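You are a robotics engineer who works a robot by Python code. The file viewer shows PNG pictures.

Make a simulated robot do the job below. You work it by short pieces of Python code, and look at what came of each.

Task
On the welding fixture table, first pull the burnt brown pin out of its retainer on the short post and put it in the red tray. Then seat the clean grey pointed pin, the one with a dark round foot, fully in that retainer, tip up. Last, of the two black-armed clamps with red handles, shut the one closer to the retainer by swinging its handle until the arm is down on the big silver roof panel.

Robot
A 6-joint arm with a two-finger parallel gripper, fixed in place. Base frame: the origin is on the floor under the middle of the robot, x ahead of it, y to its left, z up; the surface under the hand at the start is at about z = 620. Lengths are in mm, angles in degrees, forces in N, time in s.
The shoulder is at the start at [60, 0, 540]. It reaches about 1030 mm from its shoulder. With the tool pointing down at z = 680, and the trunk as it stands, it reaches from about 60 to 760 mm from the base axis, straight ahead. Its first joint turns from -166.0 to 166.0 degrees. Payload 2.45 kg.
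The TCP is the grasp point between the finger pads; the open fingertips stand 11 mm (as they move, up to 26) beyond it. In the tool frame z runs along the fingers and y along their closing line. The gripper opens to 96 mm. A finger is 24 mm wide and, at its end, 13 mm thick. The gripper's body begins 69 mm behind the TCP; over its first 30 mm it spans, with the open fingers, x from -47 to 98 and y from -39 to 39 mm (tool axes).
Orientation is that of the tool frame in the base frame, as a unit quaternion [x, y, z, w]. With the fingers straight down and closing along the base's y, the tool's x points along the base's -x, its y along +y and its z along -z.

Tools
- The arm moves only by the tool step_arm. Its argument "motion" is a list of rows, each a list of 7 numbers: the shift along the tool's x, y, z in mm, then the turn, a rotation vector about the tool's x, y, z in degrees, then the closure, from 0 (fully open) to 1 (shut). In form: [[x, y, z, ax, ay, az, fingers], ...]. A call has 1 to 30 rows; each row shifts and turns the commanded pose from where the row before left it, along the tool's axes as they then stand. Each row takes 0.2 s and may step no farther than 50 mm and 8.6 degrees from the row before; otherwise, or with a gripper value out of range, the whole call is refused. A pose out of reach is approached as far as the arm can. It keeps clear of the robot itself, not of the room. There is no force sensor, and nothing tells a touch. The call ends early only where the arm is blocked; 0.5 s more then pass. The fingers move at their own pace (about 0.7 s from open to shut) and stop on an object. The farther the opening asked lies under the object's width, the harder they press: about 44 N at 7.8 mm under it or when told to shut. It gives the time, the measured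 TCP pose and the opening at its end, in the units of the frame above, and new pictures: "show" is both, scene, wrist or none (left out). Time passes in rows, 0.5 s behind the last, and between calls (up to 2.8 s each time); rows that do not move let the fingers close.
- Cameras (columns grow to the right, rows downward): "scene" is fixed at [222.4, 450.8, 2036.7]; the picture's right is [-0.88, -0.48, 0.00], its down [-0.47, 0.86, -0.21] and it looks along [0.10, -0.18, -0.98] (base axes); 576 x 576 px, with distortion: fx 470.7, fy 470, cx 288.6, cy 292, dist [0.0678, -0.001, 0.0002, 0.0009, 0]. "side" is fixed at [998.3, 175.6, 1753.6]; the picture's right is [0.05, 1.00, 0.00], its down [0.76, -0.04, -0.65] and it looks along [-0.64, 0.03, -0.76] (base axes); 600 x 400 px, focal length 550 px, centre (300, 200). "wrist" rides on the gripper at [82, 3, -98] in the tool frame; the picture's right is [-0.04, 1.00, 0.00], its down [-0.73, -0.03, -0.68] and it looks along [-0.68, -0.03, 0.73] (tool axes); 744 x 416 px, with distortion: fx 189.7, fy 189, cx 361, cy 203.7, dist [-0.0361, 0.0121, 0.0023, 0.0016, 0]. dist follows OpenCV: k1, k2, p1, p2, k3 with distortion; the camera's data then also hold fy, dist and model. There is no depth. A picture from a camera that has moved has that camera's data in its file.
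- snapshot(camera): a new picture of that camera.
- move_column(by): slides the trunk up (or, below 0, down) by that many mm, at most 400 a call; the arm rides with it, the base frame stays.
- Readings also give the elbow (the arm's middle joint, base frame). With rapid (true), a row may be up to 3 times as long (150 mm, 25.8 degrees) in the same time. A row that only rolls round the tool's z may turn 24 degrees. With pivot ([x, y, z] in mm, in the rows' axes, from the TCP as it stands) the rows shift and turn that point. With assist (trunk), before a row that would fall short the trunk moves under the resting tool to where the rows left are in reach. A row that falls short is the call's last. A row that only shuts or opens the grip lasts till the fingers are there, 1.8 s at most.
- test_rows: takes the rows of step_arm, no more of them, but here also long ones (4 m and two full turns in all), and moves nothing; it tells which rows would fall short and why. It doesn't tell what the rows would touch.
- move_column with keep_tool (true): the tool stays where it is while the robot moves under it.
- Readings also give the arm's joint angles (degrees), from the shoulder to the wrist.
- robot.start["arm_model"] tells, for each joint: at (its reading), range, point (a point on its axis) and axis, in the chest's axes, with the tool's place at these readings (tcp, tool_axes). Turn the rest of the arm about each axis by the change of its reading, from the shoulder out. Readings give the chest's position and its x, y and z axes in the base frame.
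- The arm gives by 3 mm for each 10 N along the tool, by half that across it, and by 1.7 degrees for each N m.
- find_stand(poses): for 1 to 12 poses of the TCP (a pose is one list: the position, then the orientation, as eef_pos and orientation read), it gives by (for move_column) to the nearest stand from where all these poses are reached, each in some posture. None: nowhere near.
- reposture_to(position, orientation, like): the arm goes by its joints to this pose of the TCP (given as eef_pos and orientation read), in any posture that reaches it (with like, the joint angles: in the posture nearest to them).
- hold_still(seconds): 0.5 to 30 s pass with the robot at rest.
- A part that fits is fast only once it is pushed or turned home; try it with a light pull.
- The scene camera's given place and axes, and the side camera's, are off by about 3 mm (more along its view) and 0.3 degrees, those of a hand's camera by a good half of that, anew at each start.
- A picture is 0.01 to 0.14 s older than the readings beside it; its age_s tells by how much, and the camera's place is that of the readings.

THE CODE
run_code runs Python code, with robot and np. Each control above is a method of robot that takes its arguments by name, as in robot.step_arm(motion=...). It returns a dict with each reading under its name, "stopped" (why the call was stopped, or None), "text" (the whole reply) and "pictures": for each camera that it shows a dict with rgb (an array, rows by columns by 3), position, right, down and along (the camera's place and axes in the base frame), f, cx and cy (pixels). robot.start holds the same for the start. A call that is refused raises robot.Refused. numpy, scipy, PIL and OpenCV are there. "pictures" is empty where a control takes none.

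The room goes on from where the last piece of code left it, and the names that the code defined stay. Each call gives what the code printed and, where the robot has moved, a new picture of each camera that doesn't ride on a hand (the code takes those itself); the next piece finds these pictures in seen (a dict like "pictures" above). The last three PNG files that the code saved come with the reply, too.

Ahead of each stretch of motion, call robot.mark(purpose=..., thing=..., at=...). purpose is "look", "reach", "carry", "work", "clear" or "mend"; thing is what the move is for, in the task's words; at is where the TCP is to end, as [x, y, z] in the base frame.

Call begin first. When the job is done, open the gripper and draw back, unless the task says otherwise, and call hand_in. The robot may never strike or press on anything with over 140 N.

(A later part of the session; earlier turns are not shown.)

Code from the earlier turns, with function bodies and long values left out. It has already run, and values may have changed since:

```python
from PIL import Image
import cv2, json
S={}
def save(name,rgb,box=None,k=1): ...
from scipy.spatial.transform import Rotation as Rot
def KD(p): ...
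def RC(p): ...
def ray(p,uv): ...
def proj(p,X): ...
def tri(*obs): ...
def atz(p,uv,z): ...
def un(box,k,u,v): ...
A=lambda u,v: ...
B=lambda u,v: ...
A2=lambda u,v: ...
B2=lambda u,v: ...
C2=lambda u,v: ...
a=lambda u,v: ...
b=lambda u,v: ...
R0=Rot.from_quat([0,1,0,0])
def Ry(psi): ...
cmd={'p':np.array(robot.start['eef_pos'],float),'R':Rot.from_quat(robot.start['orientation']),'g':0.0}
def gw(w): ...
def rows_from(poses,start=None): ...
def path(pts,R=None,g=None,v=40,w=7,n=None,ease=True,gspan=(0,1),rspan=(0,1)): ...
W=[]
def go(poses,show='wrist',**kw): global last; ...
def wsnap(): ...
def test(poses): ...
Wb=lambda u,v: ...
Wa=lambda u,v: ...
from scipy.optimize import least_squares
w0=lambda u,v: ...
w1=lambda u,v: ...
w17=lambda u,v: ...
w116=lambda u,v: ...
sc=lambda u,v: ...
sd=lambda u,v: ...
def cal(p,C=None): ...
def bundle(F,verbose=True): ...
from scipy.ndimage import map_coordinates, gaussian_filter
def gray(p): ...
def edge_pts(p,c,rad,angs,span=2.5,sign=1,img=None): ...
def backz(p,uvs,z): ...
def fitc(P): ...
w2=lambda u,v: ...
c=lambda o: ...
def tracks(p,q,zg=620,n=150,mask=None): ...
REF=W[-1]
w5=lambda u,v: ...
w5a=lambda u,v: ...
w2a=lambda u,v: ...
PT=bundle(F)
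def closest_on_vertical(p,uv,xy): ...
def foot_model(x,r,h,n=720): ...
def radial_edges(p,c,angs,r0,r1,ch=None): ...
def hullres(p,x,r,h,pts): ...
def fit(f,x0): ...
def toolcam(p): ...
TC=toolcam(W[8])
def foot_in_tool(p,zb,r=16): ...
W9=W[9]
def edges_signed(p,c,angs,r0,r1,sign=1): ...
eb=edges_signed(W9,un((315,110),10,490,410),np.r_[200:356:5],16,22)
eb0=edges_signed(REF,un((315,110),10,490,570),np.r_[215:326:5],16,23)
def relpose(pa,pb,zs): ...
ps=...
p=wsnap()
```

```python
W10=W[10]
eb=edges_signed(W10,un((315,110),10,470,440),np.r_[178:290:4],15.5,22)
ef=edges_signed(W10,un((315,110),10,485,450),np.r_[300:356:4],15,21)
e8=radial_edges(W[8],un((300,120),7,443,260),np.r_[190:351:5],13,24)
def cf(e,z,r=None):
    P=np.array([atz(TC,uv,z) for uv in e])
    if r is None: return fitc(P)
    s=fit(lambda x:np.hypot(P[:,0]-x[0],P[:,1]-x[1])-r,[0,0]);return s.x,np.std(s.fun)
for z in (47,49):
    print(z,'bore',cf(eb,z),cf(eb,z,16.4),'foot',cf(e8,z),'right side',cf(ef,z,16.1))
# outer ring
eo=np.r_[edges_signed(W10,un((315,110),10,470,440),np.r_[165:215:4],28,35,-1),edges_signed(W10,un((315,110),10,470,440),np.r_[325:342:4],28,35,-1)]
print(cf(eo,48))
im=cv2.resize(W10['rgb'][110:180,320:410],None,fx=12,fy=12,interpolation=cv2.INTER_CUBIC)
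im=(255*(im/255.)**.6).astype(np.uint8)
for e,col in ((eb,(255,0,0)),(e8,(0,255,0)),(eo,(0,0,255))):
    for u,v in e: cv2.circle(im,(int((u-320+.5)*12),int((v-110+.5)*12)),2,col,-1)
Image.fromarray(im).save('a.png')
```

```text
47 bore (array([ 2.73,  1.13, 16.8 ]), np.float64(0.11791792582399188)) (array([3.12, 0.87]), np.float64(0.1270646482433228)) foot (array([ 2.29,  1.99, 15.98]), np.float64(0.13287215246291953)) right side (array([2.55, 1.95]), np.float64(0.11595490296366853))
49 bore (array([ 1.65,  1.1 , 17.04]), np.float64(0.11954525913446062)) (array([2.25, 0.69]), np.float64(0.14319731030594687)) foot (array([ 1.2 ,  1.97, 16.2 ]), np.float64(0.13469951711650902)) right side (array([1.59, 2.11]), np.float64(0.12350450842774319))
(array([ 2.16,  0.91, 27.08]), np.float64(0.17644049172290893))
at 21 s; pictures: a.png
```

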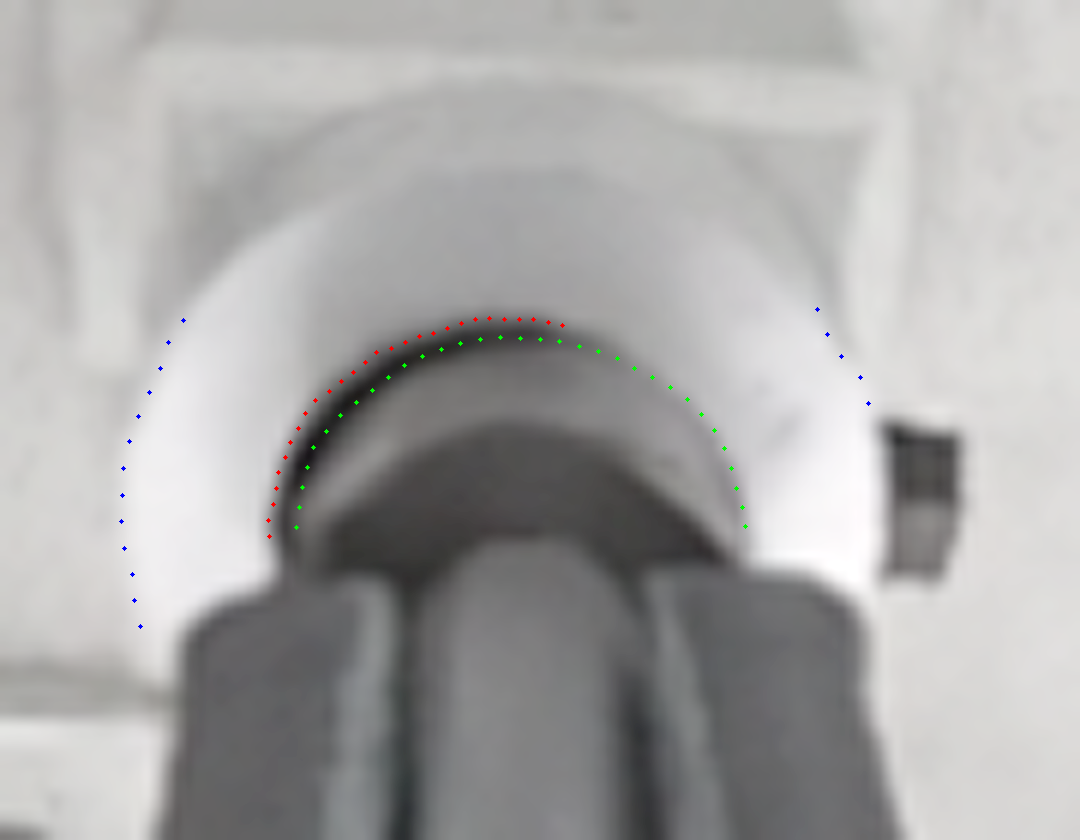

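```python
robot.mark(purpose='mend',thing='clean grey pointed pin, caught on the rim of the retainer',at=[361.8,347.8,816])
ps=[(np.array(q),cmd['R'],1.0) for q in [(362.4,348.2,821),(362.8,347.4,824.5),(362.8,347.4,824),(362.8,347.4,821.5),(362.8,347.4,819),(362.8,347.4,816.5)]]
r=go(ps)
p=wsnap()
save('a.png',p['rgb'],(315,110,415,210),10)
```

```text
t 22.2 pos [362.1, 348.0, 817.0] err [-0.7  0.6  0.5] rot err [-0.05  0.1  -0.1 ] w 16.1 stopped None q [-49.0, 6.4, 0.0, 76.2, 0.0, 97.6, -0.9] chest [-0.5, 0.1, 539.4]
at 22 s; pictures: scene, side, a.png
```

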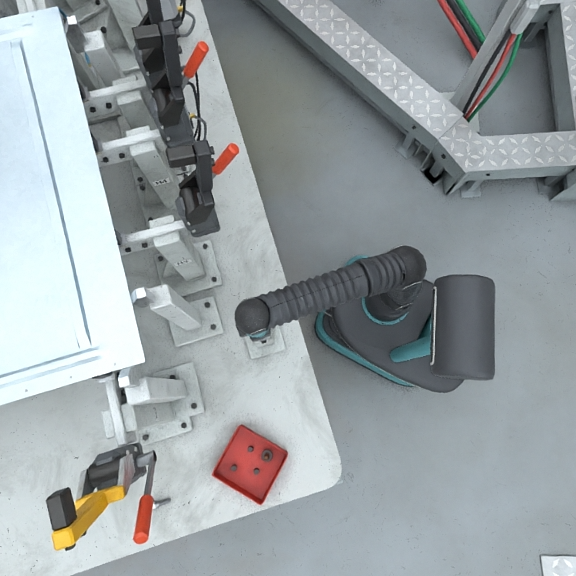

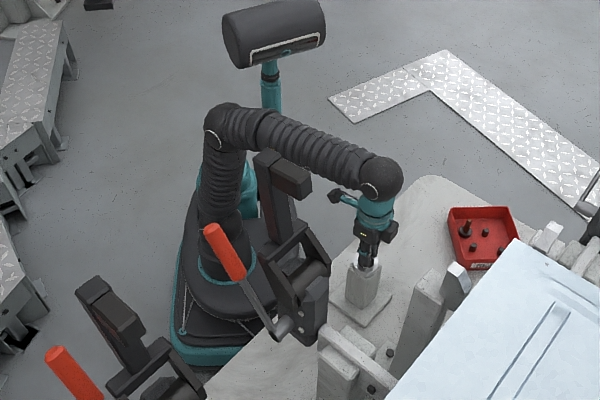

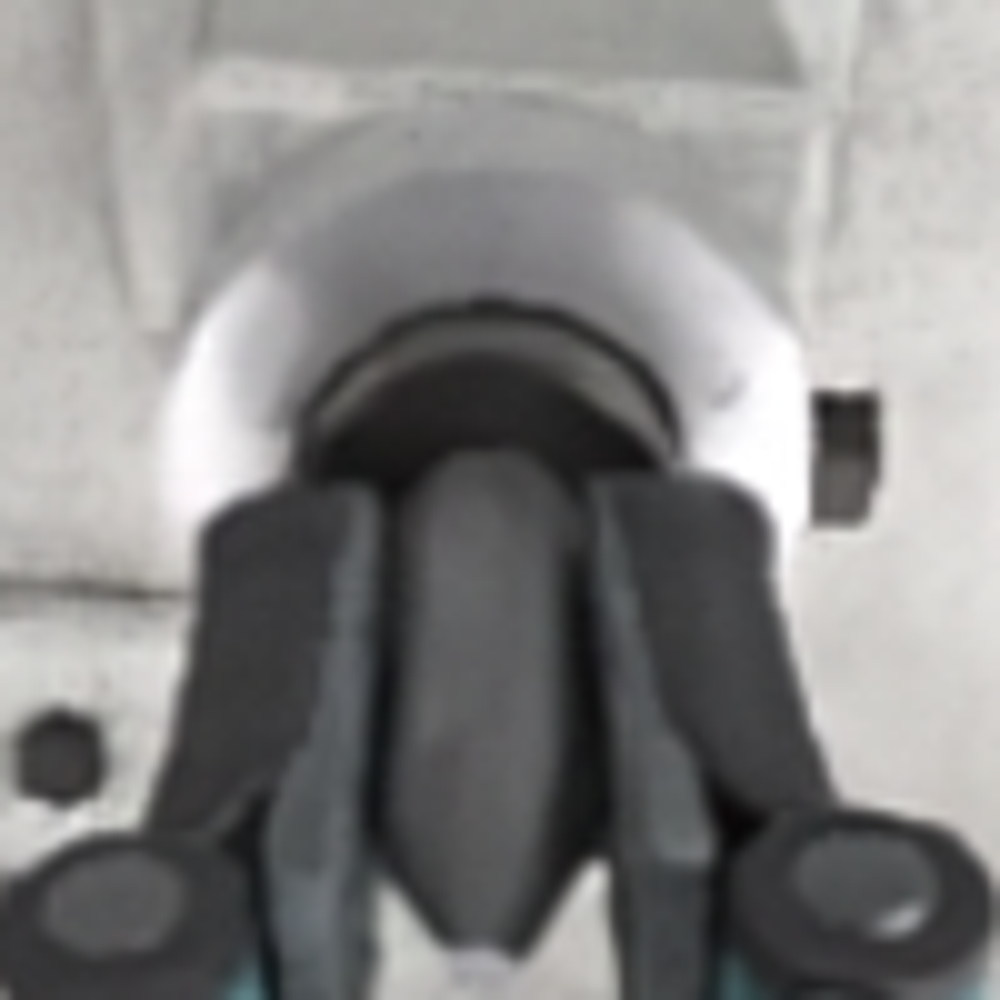

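```python
robot.mark(purpose='work',thing='seat the clean grey pointed pin fully in the retainer',at=[362,348,807])
ps=[(np.array([362.8,347.4,z]),cmd['R'],1.0) for z in [813,809.5,806,803,800]]
r=go(ps)
p=wsnap()
save('a.png',p['rgb'],(315,110,415,210),10)
```

```text
t 23.4 pos [362.4, 346.9, 808.3] err [-0.4 -0.5  8.3] rot err [ 0.1  -0.21 -0.2 ] w 16.1 stopped None q [-49.0, 5.9, 0.0, 78.3, -0.1, 95.6, -0.9] chest [-0.6, -0.2, 539.8]
at 23 s; pictures: scene, side, a.png
```

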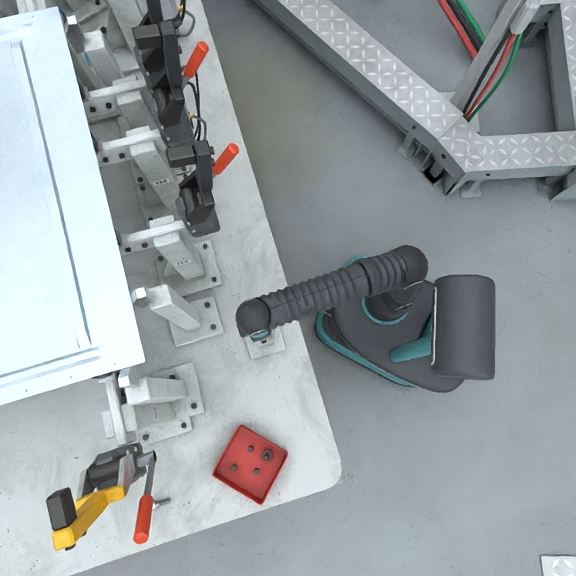

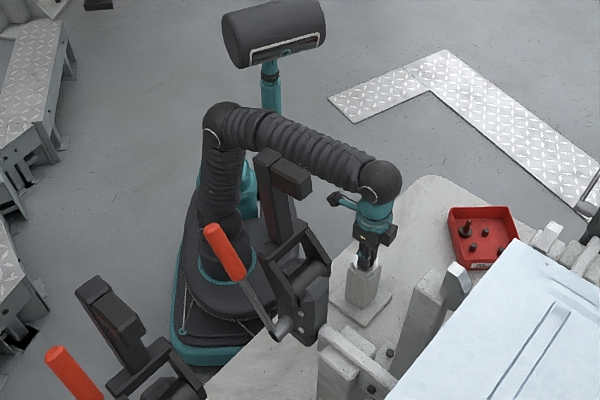

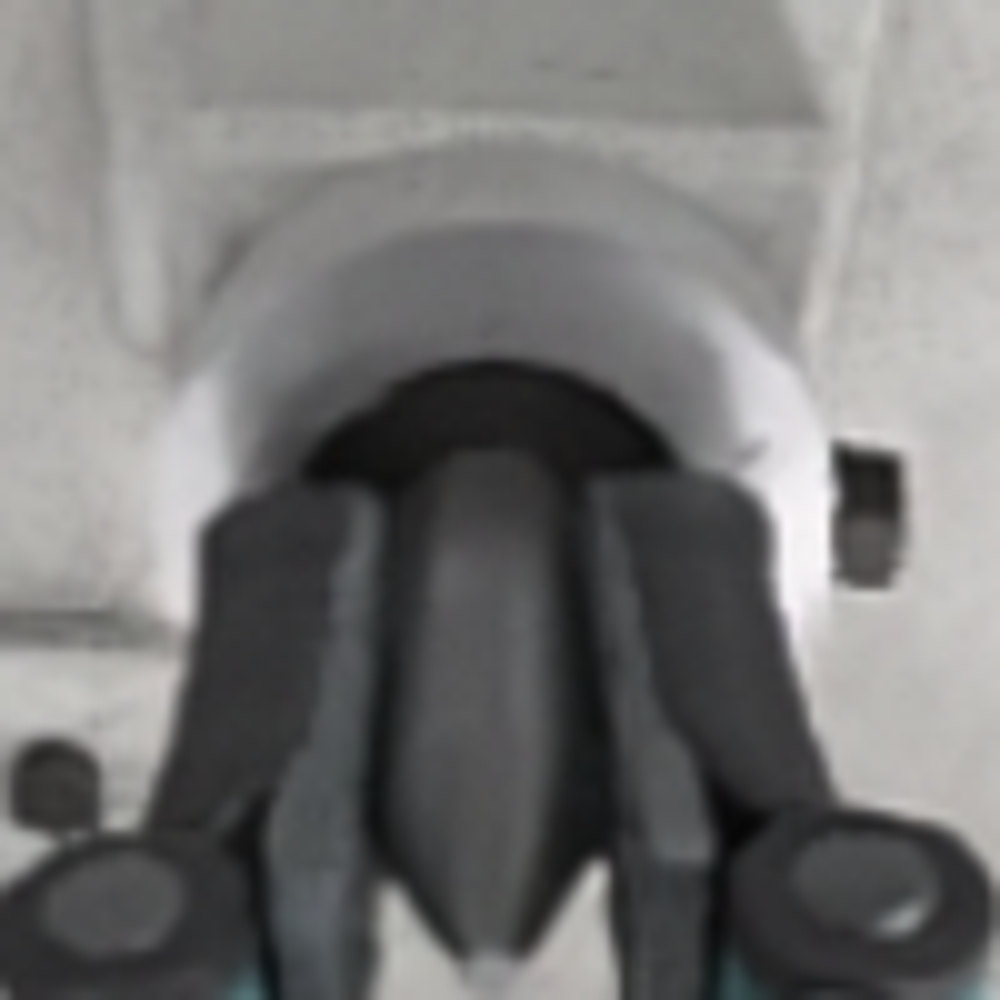

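```python
ps=[(np.array([362.8,347.4,z]),cmd['R'],1.0) for z in [805,809,811]]
r=go(ps)
p=wsnap()
save('a.png',p['rgb'],(315,110,415,210),10)
for q in (W[-2],W[-1],REF):
    e=edges_signed(q,un((315,110),10,490,560),np.r_[215:326:5],16,23)
    print(cf(e,32,16.5),q['position'],q['eef'])
```

```text
t 24.3 pos [362.8, 348.3, 809.8] err [ 0.   0.9 -1.2] rot err [ 0.   0.  -0.1] w 16.1 stopped None q [-49.0, 6.1, 0.0, 77.4, 0.0, 96.5, -0.9] chest [-0.5, 0.0, 539.3]
(array([2.2 , 2.66]), np.float64(0.23496806261959435)) [308.3 286.  905.4] [362.4 346.9 808.3]
(array([3.52, 2.63]), np.float64(0.1305646950751843)) [307.6 288.1 908. ] [362.8 348.3 809.8]
(array([0.8, 2.1]), np.float64(0.10261789683462727)) [305.8 287.7 905.6] [360.9 347.7 806.7]
at 24 s; pictures: scene, side, a.png
```

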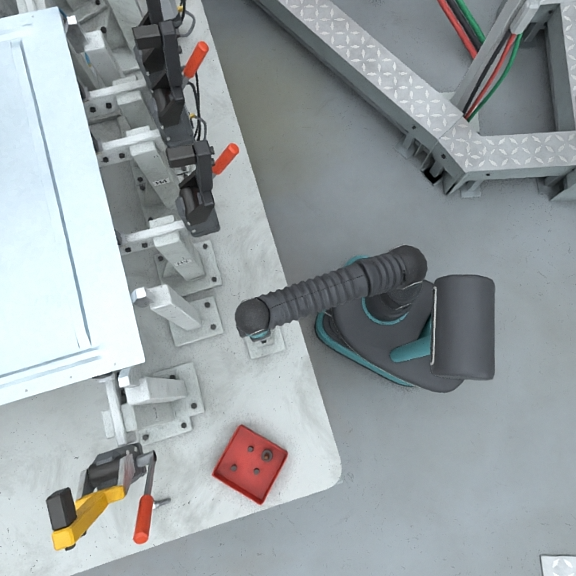

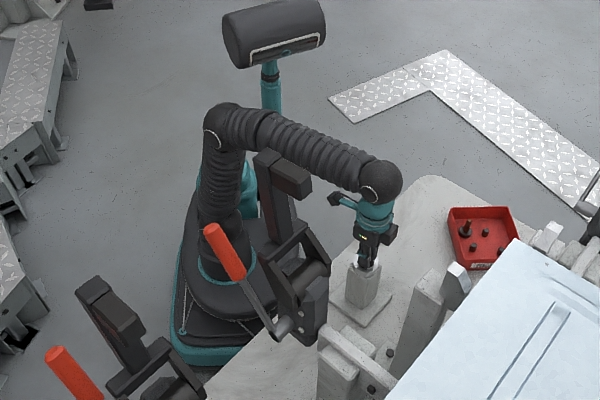

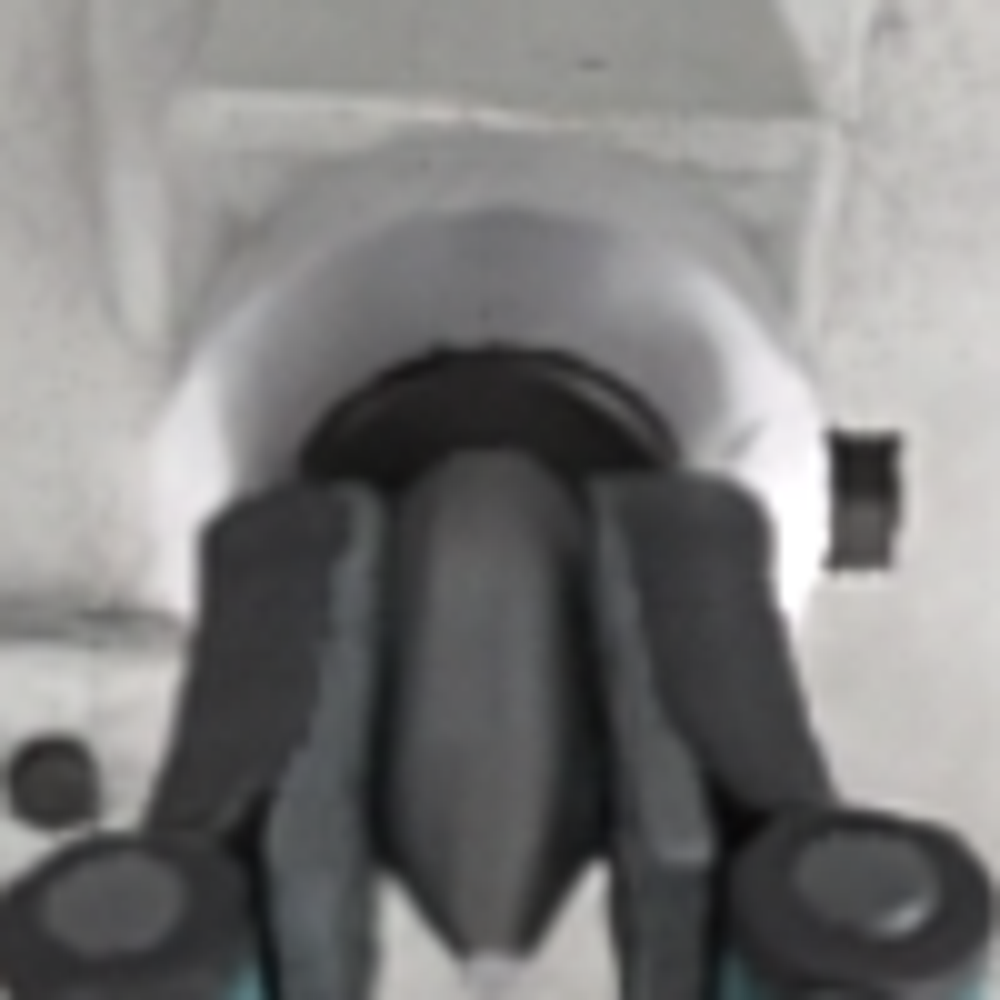

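```python
ps=[(np.array([362.7,347.4,z]),cmd['R'],1.0) for z in [807,802,797,793]]
r=go(ps)
p=wsnap()
save('a.png',p['rgb'],(315,110,415,210),10)
e=edges_signed(p,un((315,110),10,490,560),np.r_[215:326:5],16,23)
print(cf(e,32,16.5),p['position'],p['eef'])
```

```text
t 25.4 pos [360.7, 348.9, 803.8] err [-2.   1.5 10.8] rot err [ 0.35 -0.21 -0.1 ] w 16.1 stopped None q [-49.1, 5.6, 0.0, 79.3, 0.0, 94.8, -0.7] chest [-0.7, -0.3, 539.6]
(array([-0.49,  2.2 ]), np.float64(0.13211600491985215)) [306.6 285.5 901.5] [360.7 348.9 803.8]
at 25 s; pictures: scene, side, a.png
```

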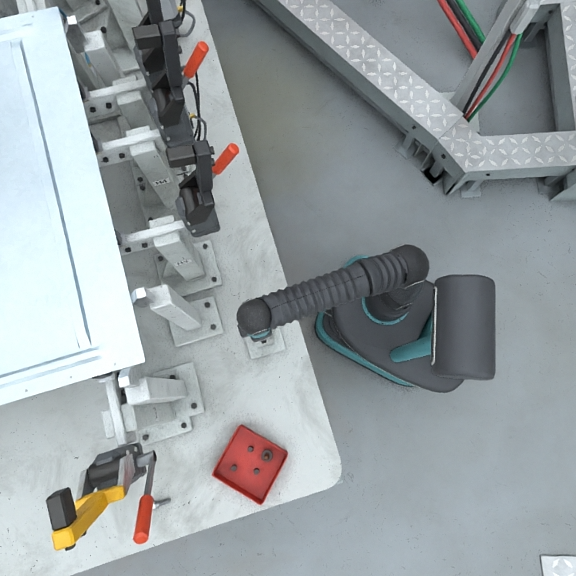

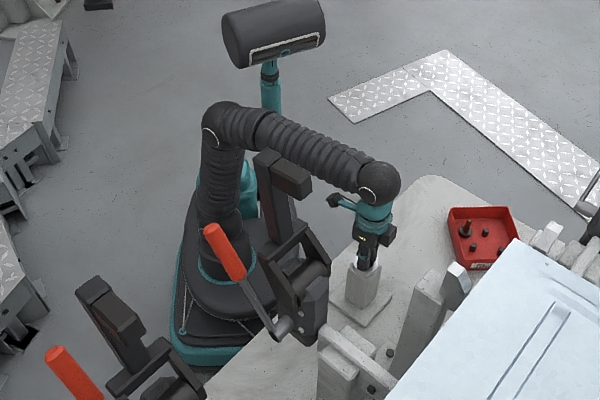

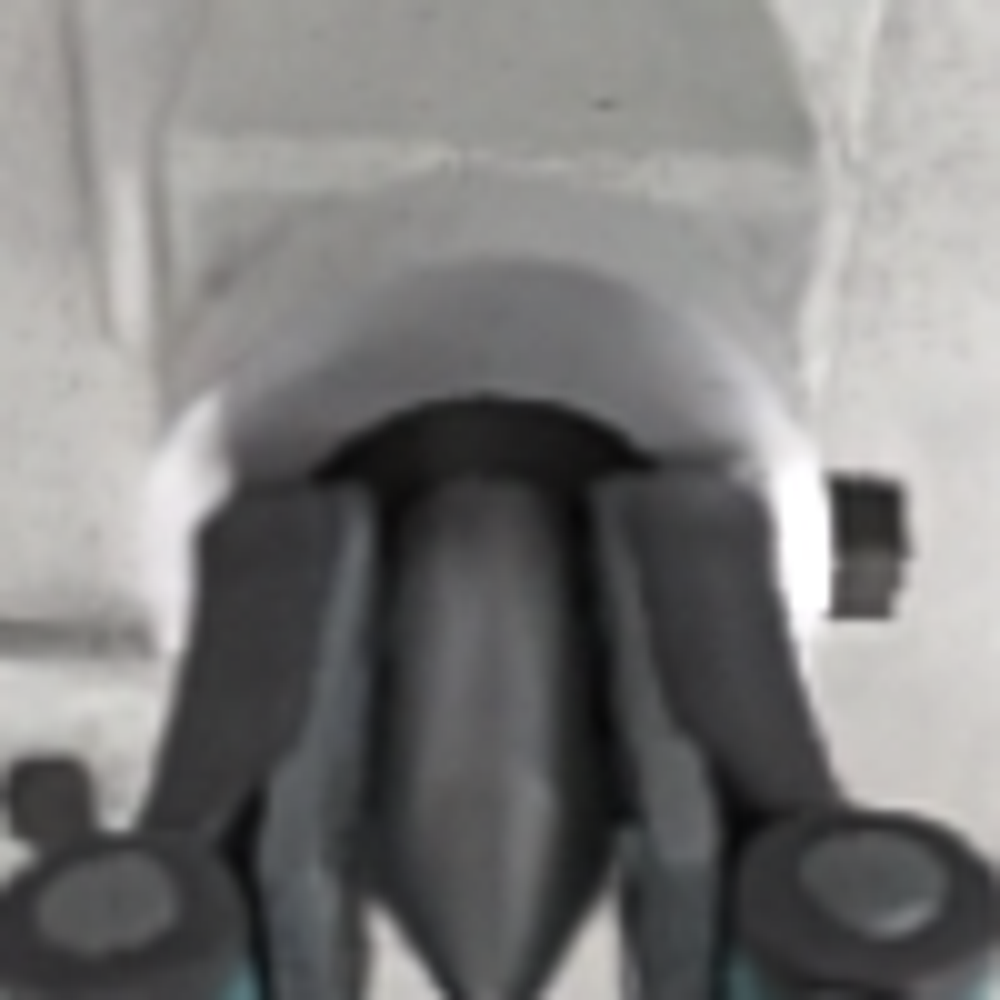

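```python
robot.mark(purpose='clear',thing='clean grey pointed pin',at=[362,347,846])
q=lambda z,g:(np.array([362.7,347.4,z]),cmd['R'],g)
ps=[q(799,1.0),q(803,1.0),q(803,gw(38)),q(811,gw(38)),q(826,gw(38)),q(840,gw(38)),q(847,gw(38))]
r=go(ps)
p=wsnap()
save('a.png',p['rgb'],(325,105,405,185),12)
save('b.png',W[2]['rgb'],(325,115,405,195),12)
r=robot.snapshot(camera='side');save('c.png',r['pictures']['side']['rgb'],(340,230,400,290),12)
```

```text
t 27.4 pos [362.2, 348.5, 847.5] err [-0.5  1.1  0.5] rot err [ 0.26 -0.01 -0.1 ] w 38.1 stopped None q [-49.1, 7.3, 0.0, 70.4, 0.0, 102.1, -0.7] chest [-0.5, 0.0, 539.4]
at 27 s; pictures: scene, side, a.png, b.png, c.png
```

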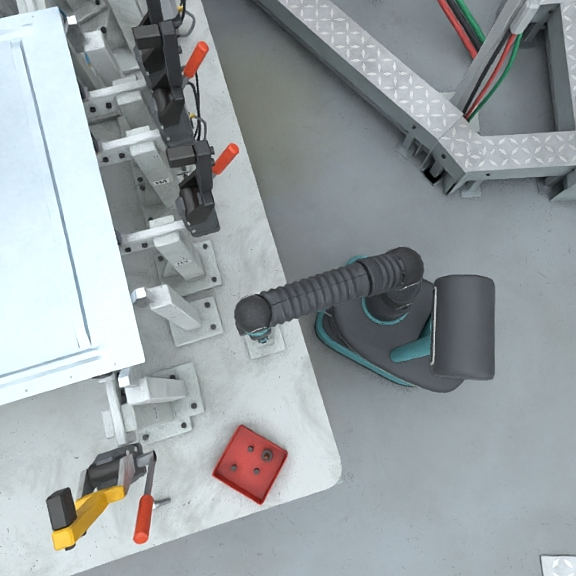

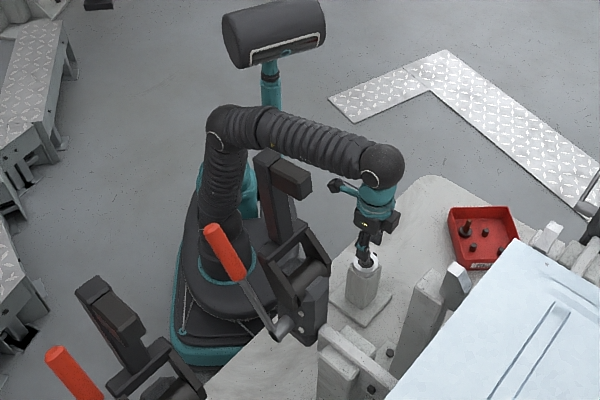

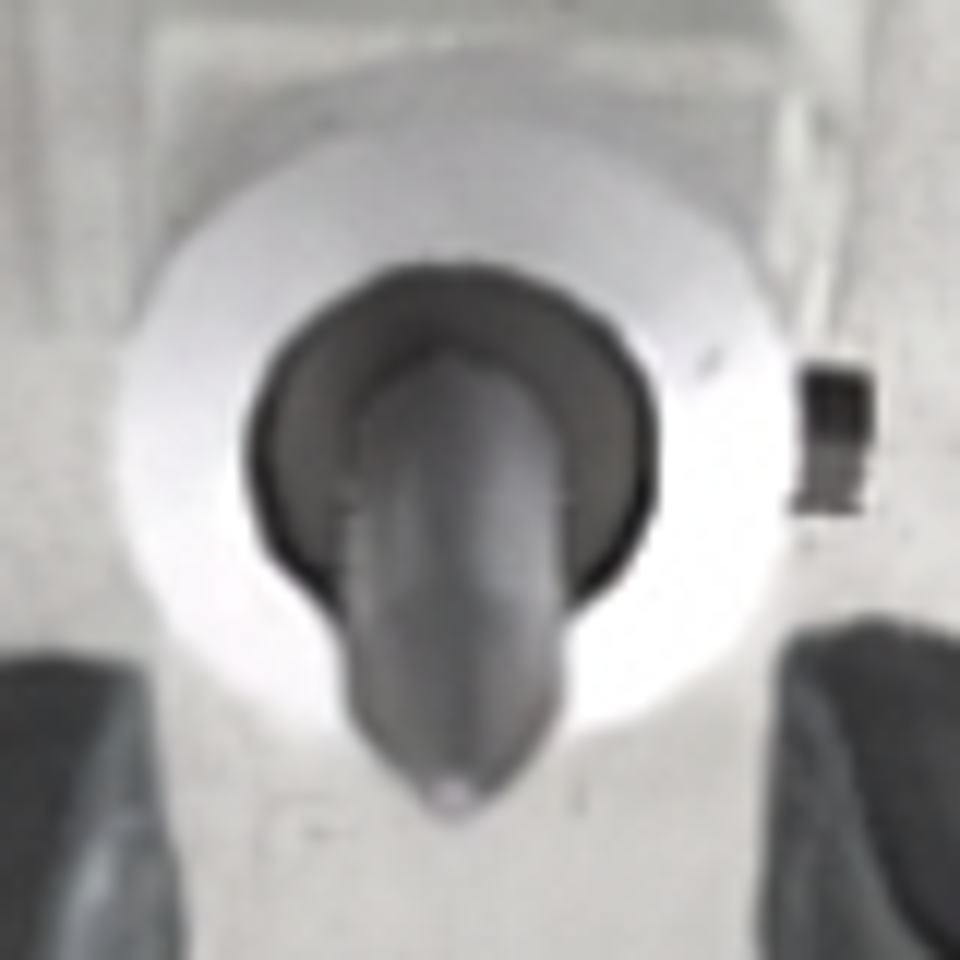

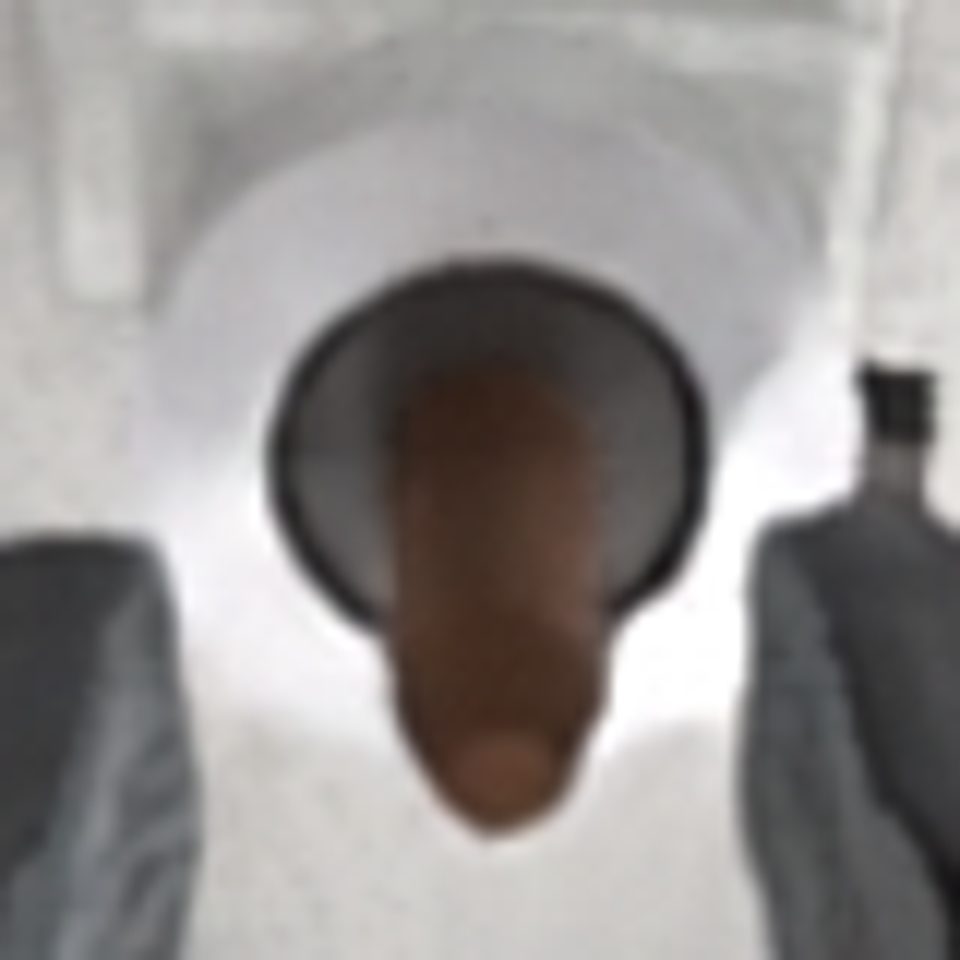

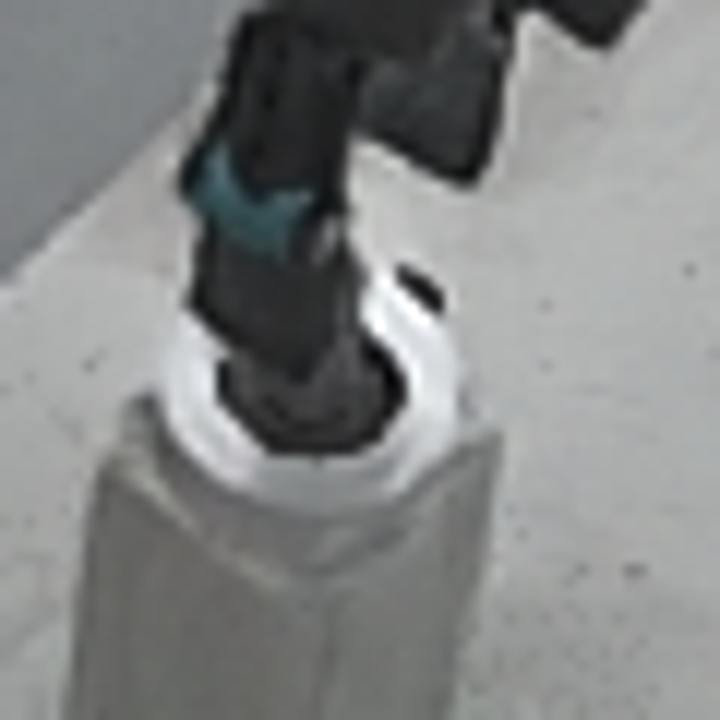

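```python
print('grey tip',closest_on_vertical(W[-1],un((325,105),12,455,798),[361,347.7]))
nn=np.array([.7071,.7071,0]);ee=np.array([.7071,-.7071,0]);zz=np.array([0,0,1.])
def stz(X): X=np.array(X);return np.stack([X@nn,X@ee,X@zz],-1)
def xyz(s,t,z): return s*nn+t*ee+z*zz
def att(o,t):
    oo,v=ray(cal(o[0]),o[1]);return oo+v*(t-oo@ee)/(v@ee)
# averaged still pictures
def avg(cam,n=8):
    ps=[robot.snapshot(camera=cam)['pictures'][cam] for _ in range(n)]
    p=dict(ps[0]);p['rgb']=np.mean([q['rgb'] for q in ps],0).astype(np.uint8);p['name']=cam;return p
SC=avg('scene');SD=avg('side')
def gam(rgb,g=.6): return (255*(rgb/255.)**g).astype(np.uint8)
save('a.png',gam(SC['rgb']),(150,125,250,245),9)
save('b.png',gam(SD['rgb']),(190,190,350,370),6)
for n in ['htop','h2top','atop','a2top','pcorner']: print(n,stz(PT[n]))
```

```text
grey tip [359.82 348.76 821.64]
htop [ 444.44  331.2  1158.75]
h2top [ 444.33  571.17 1155.78]
atop [ 501.41  273.26 1291.51]
a2top [ 501.58  512.98 1290.13]
pcorner [ 742.46  -23.57 1049.84]
at 27 s; pictures: a.png, b.png
```

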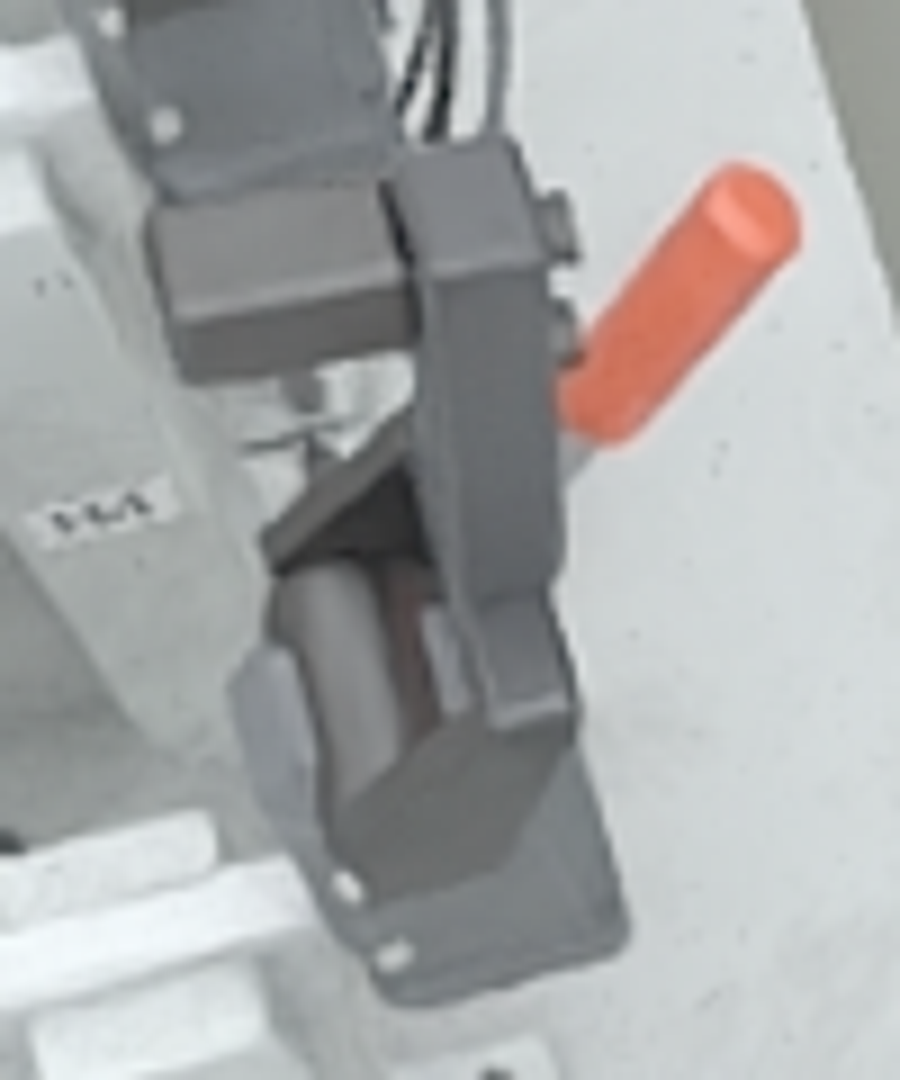

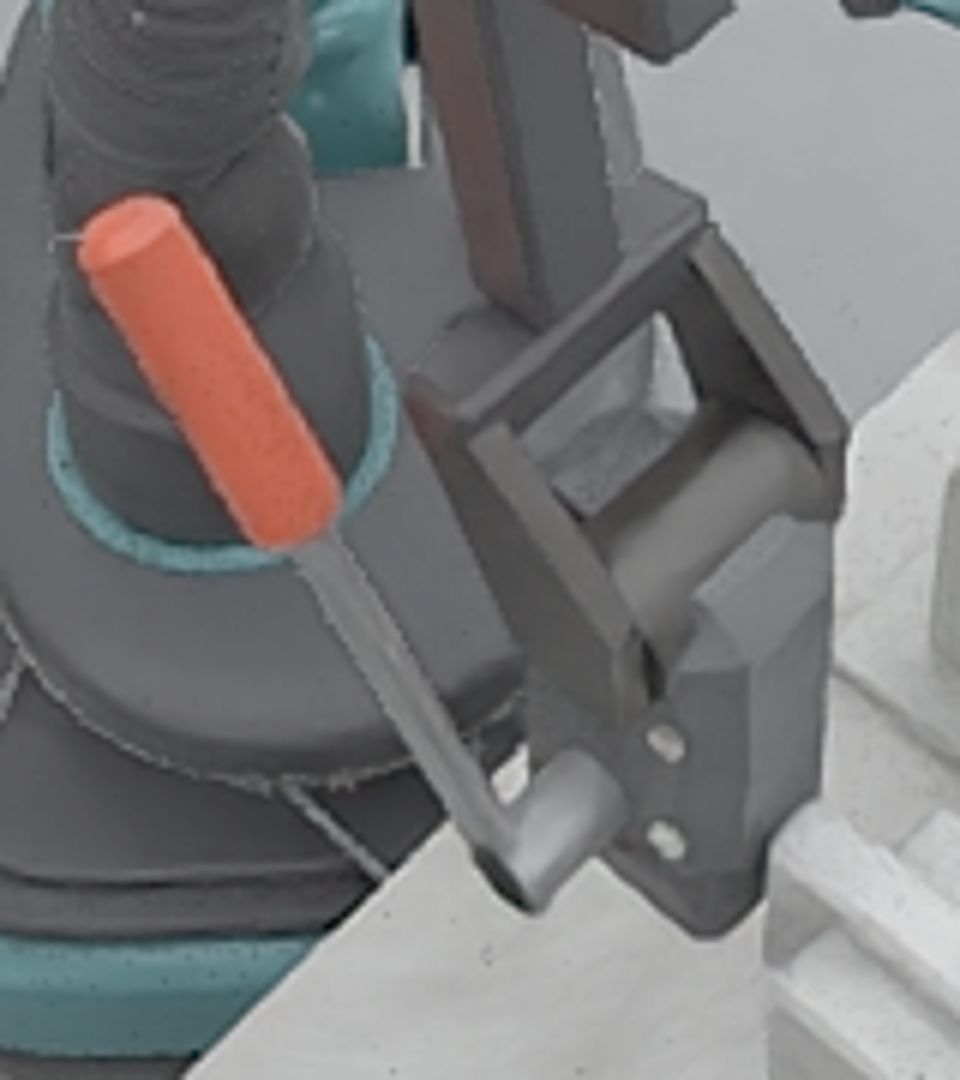

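```python
a9=lambda u,v:(SC,un((150,125),9,u,v)); b6=lambda u,v:(SD,un((190,190),6,u,v))
T=lambda *o:(stz(tri(*[c(x) for x in o])[0]),tri(*[c(x) for x in o])[1])
print('handle top',T(a9(752,207),b6(129,230)))
print('red bottom',T(a9(597,400),b6(294,510)))
for t in (331,335,339): print('hub end',t,stz(att(b6(500,878),t)),'rod meets',stz(att(b6(512,860),t)))
print('cross corner far(t low) inner',T(a9(495,722),b6(703,212)))
print('cross corner far outer',T(a9(572,705),b6(650,170)))
print('fork plate far, inner corner',T(a9(330,830),b6(842,435)))
print('fork plate near, inner corner',T(a9(266,545),b6(618,660)))
print('body top',T(a9(262,720),b6(765,590)))
print('cross near outer',[stz(att(b6(410,380),t)) for t in (305,310,315)])
print('cross near inner',[stz(att(b6(462,415),t)) for t in (305,310,315)])
print('hub root',[stz(att(b6(590,790),t)) for t in (295,300,305)])
print('shaft',stz(att(b6(690,510),273)),stz(att(a9(350,690),273)))
print('pad end',T(A2(340,775),B2(603,215)))
print('riser plate top', T(sc(215,20),sd(335,432)))
print('post white top',T((S['scene'],un((80,130),4,238,652)),sd(862,198)))
```

```text
handle top (array([ 444.71,  331.39, 1159.09]), [0.1, 0.1])
red bottom (array([ 490.87,  331.76, 1091.23]), [0.2, 0.2])
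hub end 331 [551.45 331.   981.97] rod meets [556.5  331.   998.92]
hub end 335 [556.   335.   994.39] rod meets [ 560.96  335.   1011.07]
hub end 339 [ 560.54  339.   1006.81] rod meets [ 565.42  339.   1023.22]
cross corner far(t low) inner (array([ 531.55,  234.32, 1148.19]), [0.0, 0.0])
cross corner far outer (array([ 514.2 ,  233.46, 1148.09]), [0.0, 0.0])
fork plate far, inner corner (array([ 577.78,  237.52, 1106.53]), [0.6, 0.6])
fork plate near, inner corner (array([ 575.96,  313.3 , 1098.75]), [1.1, 1.1])
body top (array([ 587.32,  274.42, 1093.05]), [0.0, 0.0])
cross near outer [array([ 505.6 ,  305.  , 1130.86]), array([ 511.58,  310.  , 1142.21]), array([ 517.55,  315.  , 1153.55])]
cross near inner [array([ 522.38,  305.  , 1133.54]), array([ 528.04,  310.  , 1144.84]), array([ 533.71,  315.  , 1156.14])]
hub root [array([548.67, 295.  , 974.1 ]), array([553.68, 300.  , 987.8 ]), array([ 558.69,  305.  , 1001.5 ])]
shaft [ 562.79  273.   1099.33] [ 565.07  273.   1099.47]
pad end (array([ 558.97,  272.23, 1297.52]), [0.0, 0.0])
riser plate top (array([601.99, 272.99, 991.6 ]), [0.0, 0.0])
post white top (array([ 711.02,  114.36, 1085.72]), [0.8, 0.8])
at 27 s; pictures: none, as the robot has not moved
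```

```python
AM=robot.start['arm_model'];JI=[0,1,3,4,5,6]
Q0=np.array(AM['at'])[JI];PJ=np.array(AM['point'])[JI];AX=np.array(AM['axis'])[JI];AX/=np.linalg.norm(AX,axis=1)[:,None]
RNG=np.array(AM['range'])[JI]
def fk(q,cz=539.4,full=False):
    R=np.eye(3);t=np.zeros(3);pts=[]
    for i in range(6):
        pts.append(R@PJ[i]+t)
        Ri=Rot.from_rotvec(AX[i]*np.radians(q[i]-Q0[i])).as_matrix()
        t=t+R@(PJ[i]-Ri@PJ[i]);R=R@Ri
    o=np.array([-.5,0,cz]);p=R@np.array(AM['tcp'])+t+o;Q=Rot.from_matrix(R)*R0
    return (p,Q,np.array(pts)+o) if full else (p,Q)
def ik(p,Q,q0,cz=539.4):
    def f(q):
        a_,b_=fk(q,cz);return np.r_[a_-p,200*(b_*Q.inv()).as_rotvec()]
    s=least_squares(f,np.clip(q0,RNG[:,0]+.01,RNG[:,1]-.01),bounds=(RNG[:,0],RNG[:,1]));return s.x,np.linalg.norm(s.fun)
qnow=np.array(last['joint angles'])[JI];print(fk(qnow)[0],last['eef_pos'])
HUB=np.array([556.5,331.5,999.4]);PIV=np.array([563,273.3,1083.])
def hdir(th): return np.array([np.sin(np.radians(th)),0,np.cos(np.radians(th))])
def V(v): return xyz(*v)
def handpose(th,pitch,yaw,r=184,depth=6,back=0):
    z=np.array([np.cos(np.radians(pitch))*np.cos(np.radians(yaw)),-np.cos(np.radians(pitch))*np.sin(np.radians(yaw)),np.sin(np.radians(pitch))])
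    h=hdir(th);x=h-(h@z)*z;x/=np.linalg.norm(x)
    Z=V(z);X=V(x);Y=np.cross(Z,X)
    return V(HUB+r*h)-(depth+back)*Z,Rot.from_matrix(np.c_[X,Y,Z])
def boxpts(lo,hi,d=6):
    g=[np.linspace(l,h,max(2,int((h-l)/d)+1)) for l,h in zip(lo,hi)]
    P=np.stack(np.meshgrid(*g,indexing='ij'),-1).reshape(-1,3)
    m=np.any(np.isclose(P,lo)|np.isclose(P,hi),1);return P[m]
def cylpts(r,z0,z1):
    t=np.linspace(0,2*np.pi,24,endpoint=False);return np.array([[r*np.cos(a_),r*np.sin(a_),z] for z in np.linspace(z0,z1,10) for a_ in t])
def handpts(w):
    h=w/2;D={}
    D['tip']=np.r_[boxpts([-12,h,-12],[12,h+13,26],4),boxpts([-12,-h-13,-12],[12,-h,26],4)]
    D['link']=np.r_[boxpts([-14,h,-69],[14,max(h+21,33),-6]),boxpts([-14,-max(h+21,33),-69],[14,-h,-6])]
    D['palm']=boxpts([-47,-39,-110],[47,39,-69])
    D['cam']=boxpts([47,-25,-125],[100,25,-75])
    D['wrist']=cylpts(46,-270,-110)
    return D
def sdbox(P,lo,hi):
    d=np.maximum(np.array(lo)-P,P-np.array(hi));return np.linalg.norm(np.maximum(d,0),axis=1)+np.minimum(d.max(1),0)
def sdcap(P,a_,b_,r):
    u=np.clip((P-a_)@(b_-a_)/((b_-a_)@(b_-a_)),0,1);return np.linalg.norm(P-a_-u[:,None]*(b_-a_),axis=1)-r
def clampsd(P,th,al,pre=''):
    # al: how far the arm has turned from open
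    D=P-PIV;a_=np.radians(al-10);u=D[:,0]*np.cos(a_)-D[:,2]*np.sin(a_);v=D[:,0]*np.sin(a_)+D[:,2]*np.cos(a_);L=np.c_[u,D[:,1],v]
    o={}
    o['bar']=sdbox(L,[-39,-41,55],[-18,41,74])
    fork=np.minimum(sdcap(L*[1,0,1],np.array([0,0,0.]),np.array([-22,0,45.]),24),sdcap(L*[1,0,1],np.zeros(3),np.array([8,0,15.]),16))
    dt=np.abs(L[:,1])-41;o['fork']=np.hypot(np.maximum(fork,0),np.maximum(dt,0))+np.minimum(np.maximum(fork,dt),0)
    o['arm']=np.minimum(sdbox(L,[-48,-15,70],[-10,15,218]),sdbox(L,[-12,-15,180],[40,15,215]))
    o['body']=sdbox(P,[510,245,930],[605,303,1095])
    o['rod']=np.minimum(sdcap(P,HUB,HUB+113*hdir(th),7),sdcap(P,HUB-[0,30,0],HUB-[0,4,0],14))
    o['handle']=sdcap(P,HUB+120*hdir(th),HUB+185*hdir(th),12)
    return {pre+k:v for k,v in o.items()}
def clear(p,Q,w,th=-35,al=0,q=None,cz=614.4,top=4):
    H={k:stz(Q.apply(v)+p) for k,v in handpts(w).items()}
    out=[]
    if q is not None:
        J=fk(q,cz,True)[2];H['fore']=stz(np.linspace(J[2],J[4],20))
    for k,P in H.items():
        O={**clampsd(P,th,al),**clampsd(P-[0,240,0],-35,0,'2')}
        O['riser']=sdbox(P,[590,225,620],[760,305,1000]);O['riser2']=sdbox(P,[590,465,620],[760,545,1000]);O['post']=sdbox(P,[635,80,620],[730,150,1090])
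        O['pin']=sdcap(P,np.array([501,9.5,620]),np.array([501,9.5,813]),9);O['panel']=sdbox(P,[742,-24,1035],[1500,1500,1065])
        for n,d in O.items():
            if n=='handle' and k=='tip': continue
            out.append((round(float(d.min()-(55 if k=='fore' else 0)),1),k,n))
    return sorted(out)[:top]
best=None
p,Q=handpose(-35,25,20)
for g in ([0,0,60,80,60,100],[0,0,60,-80,60,-100],[0,0,60,80,60,-100],[0,0,60,-80,60,100],[0,0,60,100,-60,100],[0,0,60,-100,-60,-100]):
    print(ik(p,Q,np.array(g,float),614.4))
for n,o in (('yellow handle',atz(cal(SC),un((20,400),5,604,687),1159)),('yellow hub',atz(cal(SC),un((20,400),5,668,278),999)),('yellow arm top',atz(cal(SC),un((20,400),5,212,698),1291))): print(n,stz(o))
```

```text
[360.65 347.59 846.42] [362.2, 348.5, 847.5]
(array([ 14.14,  -0.83,  93.4 , 115.77,  81.27,  71.6 ]), np.float64(5.189784287445103e-13))
(array([  14.13,   -0.83,   93.39,  -64.22,  -81.25, -108.41]), np.float64(4.372435922201202e-12))
(array([  14.13,   -0.83,   93.39,  -64.22,  -81.25, -108.41]), np.float64(2.1466098300860908e-13))
(array([ -18.47,  -19.27,  105.89, -164.  ,   17.76,   -7.31]), np.float64(177.71229357222575))
(array([ 14.14,  -0.83,  93.4 , 115.77,  81.27,  71.6 ]), np.float64(4.701868829415029e-13))
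(array([  14.13,   -0.83,   93.39,  -64.22,  -81.25, -108.41]), np.float64(2.648295014812466e-13))
yellow handle [ 781.5  -319.55 1159.  ]
yellow hub [ 780.44 -206.77  999.  ]
yellow arm top [ 840.63 -264.58 1291.  ]
at 27 s; pictures: none, as the robot has not moved
```

```python
qg=np.array([14.14,-0.83,93.4,115.77,81.27,71.6])
for ratio in (1.0,1.43):
    q=qg.copy();print('ratio',ratio)
    for th in np.arange(-35,-35+100/ratio+1,10):
        pitch=np.interp(th,[-35,0,35,65],[25,5,-8,-10]);yaw=np.interp(th,[-35,0,35,65],[20,20,20,17])
        p,Q=handpose(th,pitch,yaw);q,e=ik(p,Q,q,614.4)
        print(th,np.round(q),round(e,1),clear(p,Q,24,th,(th+35)*ratio,q))
pp,Qp=handpose(-35,25,20,back=70);qp,e=ik(pp,Qp,qg,614.4);print(qp,e,pp)
for u in np.linspace(0,1,11):
    q=qnow+(qp-qnow)*u;p,Q=fk(q,614.4);print(round(u,1),p,Q.apply([0,0,1]),clear(p,Q,50,q=q,top=2))
```

```text
ratio 1.0
-35.0 [ 14.  -1.  93. 116.  81.  72.] 0.0 [(4.9, 'link', 'handle'), (38.5, 'tip', 'arm'), (41.5, 'tip', 'bar'), (42.9, 'tip', 'fork')]
-25.0 [ 12.   2.  85. 109.  77.  80.] 0.0 [(4.9, 'link', 'handle'), (25.4, 'tip', 'arm'), (26.9, 'tip', 'bar'), (30.2, 'tip', 'fork')]
-15.0 [ 10.   5.  77. 102.  73.  90.] 0.0 [(5.0, 'link', 'handle'), (12.9, 'tip', 'bar'), (14.8, 'tip', 'arm'), (20.4, 'tip', 'fork')]
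-5.0 [  7.   9.  67.  94.  71. 100.] 0.0 [(4.4, 'link', 'handle'), (6.6, 'tip', 'bar'), (12.7, 'tip', 'arm'), (16.1, 'tip', 'fork')]
5.0 [  4.  13.  58.  86.  69. 110.] 0.0 [(3.6, 'link', 'handle'), (4.9, 'tip', 'bar'), (10.8, 'link', 'bar'), (12.3, 'tip', 'arm')]
15.0 [  2.  18.  50.  80.  69. 119.] 0.0 [(1.6, 'link', 'bar'), (2.6, 'link', 'handle'), (3.2, 'tip', 'bar'), (10.2, 'link', 'fork')]
25.0 [ -1.  23.  42.  74.  69. 128.] 0.0 [(0.6, 'link', 'bar'), (1.8, 'link', 'handle'), (7.6, 'link', 'fork'), (9.4, 'tip', 'bar')]
35.0 [ -3.  28.  33.  68.  70. 137.] 0.0 [(-0.9, 'link', 'bar'), (-0.9, 'palm', 'fork'), (1.0, 'link', 'handle'), (4.7, 'link', 'fork')]
45.0 [ -5.  29.  35.  67.  67. 139.] 0.0 [(-4.7, 'palm', 'fork'), (0.2, 'link', 'handle'), (1.8, 'link', 'bar'), (2.0, 'palm', 'bar')]
55.0 [ -7.  29.  39.  66.  64. 141.] 0.0 [(-4.4, 'palm', 'fork'), (0.0, 'link', 'handle'), (0.2, 'palm', 'bar'), (4.2, 'link', 'bar')]
65.0 [ -8.  28.  44.  67.  60. 142.] 0.0 [(-3.8, 'tip', 'panel'), (-0.6, 'palm', 'fork'), (0.0, 'link', 'handle'), (3.3, 'palm', 'bar')]
ratio 1.43
-35.0 [ 14.  -1.  93. 116.  81.  72.] 0.0 [(4.9, 'link', 'handle'), (38.5, 'tip', 'arm'), (41.5, 'tip', 'bar'), (42.9, 'tip', 'fork')]
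-25.0 [ 12.   2.  85. 109.  77.  80.] 0.0 [(4.9, 'link', 'handle'), (30.2, 'tip', 'arm'), (32.1, 'tip', 'fork'), (32.4, 'tip', 'bar')]
-15.0 [ 10.   5.  77. 102.  73.  90.] 0.0 [(5.0, 'link', 'handle'), (22.2, 'tip', 'arm'), (23.3, 'tip', 'bar'), (23.4, 'tip', 'fork')]
-5.0 [  7.   9.  67.  94.  71. 100.] 0.0 [(4.4, 'link', 'handle'), (15.3, 'tip', 'bar'), (16.0, 'tip', 'arm'), (18.3, 'tip', 'fork')]
5.0 [  4.  13.  58.  86.  69. 110.] 0.0 [(3.6, 'link', 'handle'), (10.8, 'tip', 'bar'), (13.0, 'tip', 'arm'), (18.1, 'tip', 'fork')]
15.0 [  2.  18.  50.  80.  69. 119.] 0.0 [(2.6, 'link', 'handle'), (12.1, 'tip', 'arm'), (13.6, 'tip', 'bar'), (17.9, 'link', 'fork')]
25.0 [ -1.  23.  42.  74.  69. 128.] 0.0 [(1.8, 'link', 'handle'), (12.2, 'tip', 'arm'), (18.0, 'tip', 'bar'), (18.5, 'link', 'fork')]
35.0 [ -3.  28.  33.  68.  70. 137.] 0.0 [(1.0, 'link', 'handle'), (8.4, 'palm', 'fork'), (15.3, 'tip', 'arm'), (19.6, 'link', 'fork')]
[ 22.84  -1.91  98.95 115.07  91.01  71.29] 2.3764375061165026e-13 [ 524.17   22.05 1118.  ]
0.0 [360.65 347.59 921.42] [ 0.  0. -1.] [(77.0, 'tip', 'pin'), (91.6, 'palm', 'post')]
0.1 [367.86 334.99 914.72] [-0.14  0.14 -0.98] [(69.8, 'tip', 'pin'), (89.1, 'fore', 'post')]
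0.2 [376.84 323.62 916.43] [-0.25  0.3  -0.92] [(51.7, 'wrist', 'bar'), (53.5, 'wrist', 'fork')]
0.3 [389.33 311.74 926.21] [-0.31  0.47 -0.83] [(10.6, 'wrist', 'bar'), (10.9, 'wrist', 'fork')]
0.4 [406.3  296.97 943.32] [-0.32  0.64 -0.7 ] [(10.2, 'fore', 'body'), (11.4, 'fore', 'fork')]
0.5 [427.64 276.58 966.62] [-0.28  0.8  -0.54] [(11.4, 'wrist', 'handle'), (19.0, 'fore', 'handle')]
0.6 [452.15 247.92 994.67] [-0.19  0.92 -0.36] [(7.8, 'palm', 'body'), (32.3, 'wrist', 'body')]
0.7 [ 477.53  208.82 1025.74] [-0.06  0.99 -0.16] [(10.7, 'link', 'body'), (23.3, 'tip', 'body')]
0.8 [ 500.54  157.98 1057.96] [0.09 0.99 0.04] [(-0.2, 'tip', 'body'), (19.4, 'link', 'body')]
0.9 [ 517.4    95.3  1089.36] [0.25 0.94 0.24] [(14.3, 'tip', 'rod'), (15.8, 'link', 'handle')]
1.0 [ 524.17   22.05 1118.  ] [0.38 0.82 0.42] [(73.6, 'link', 'handle'), (80.4, 'tip', 'rod')]
at 27 s; pictures: none, as the robot has not moved
```

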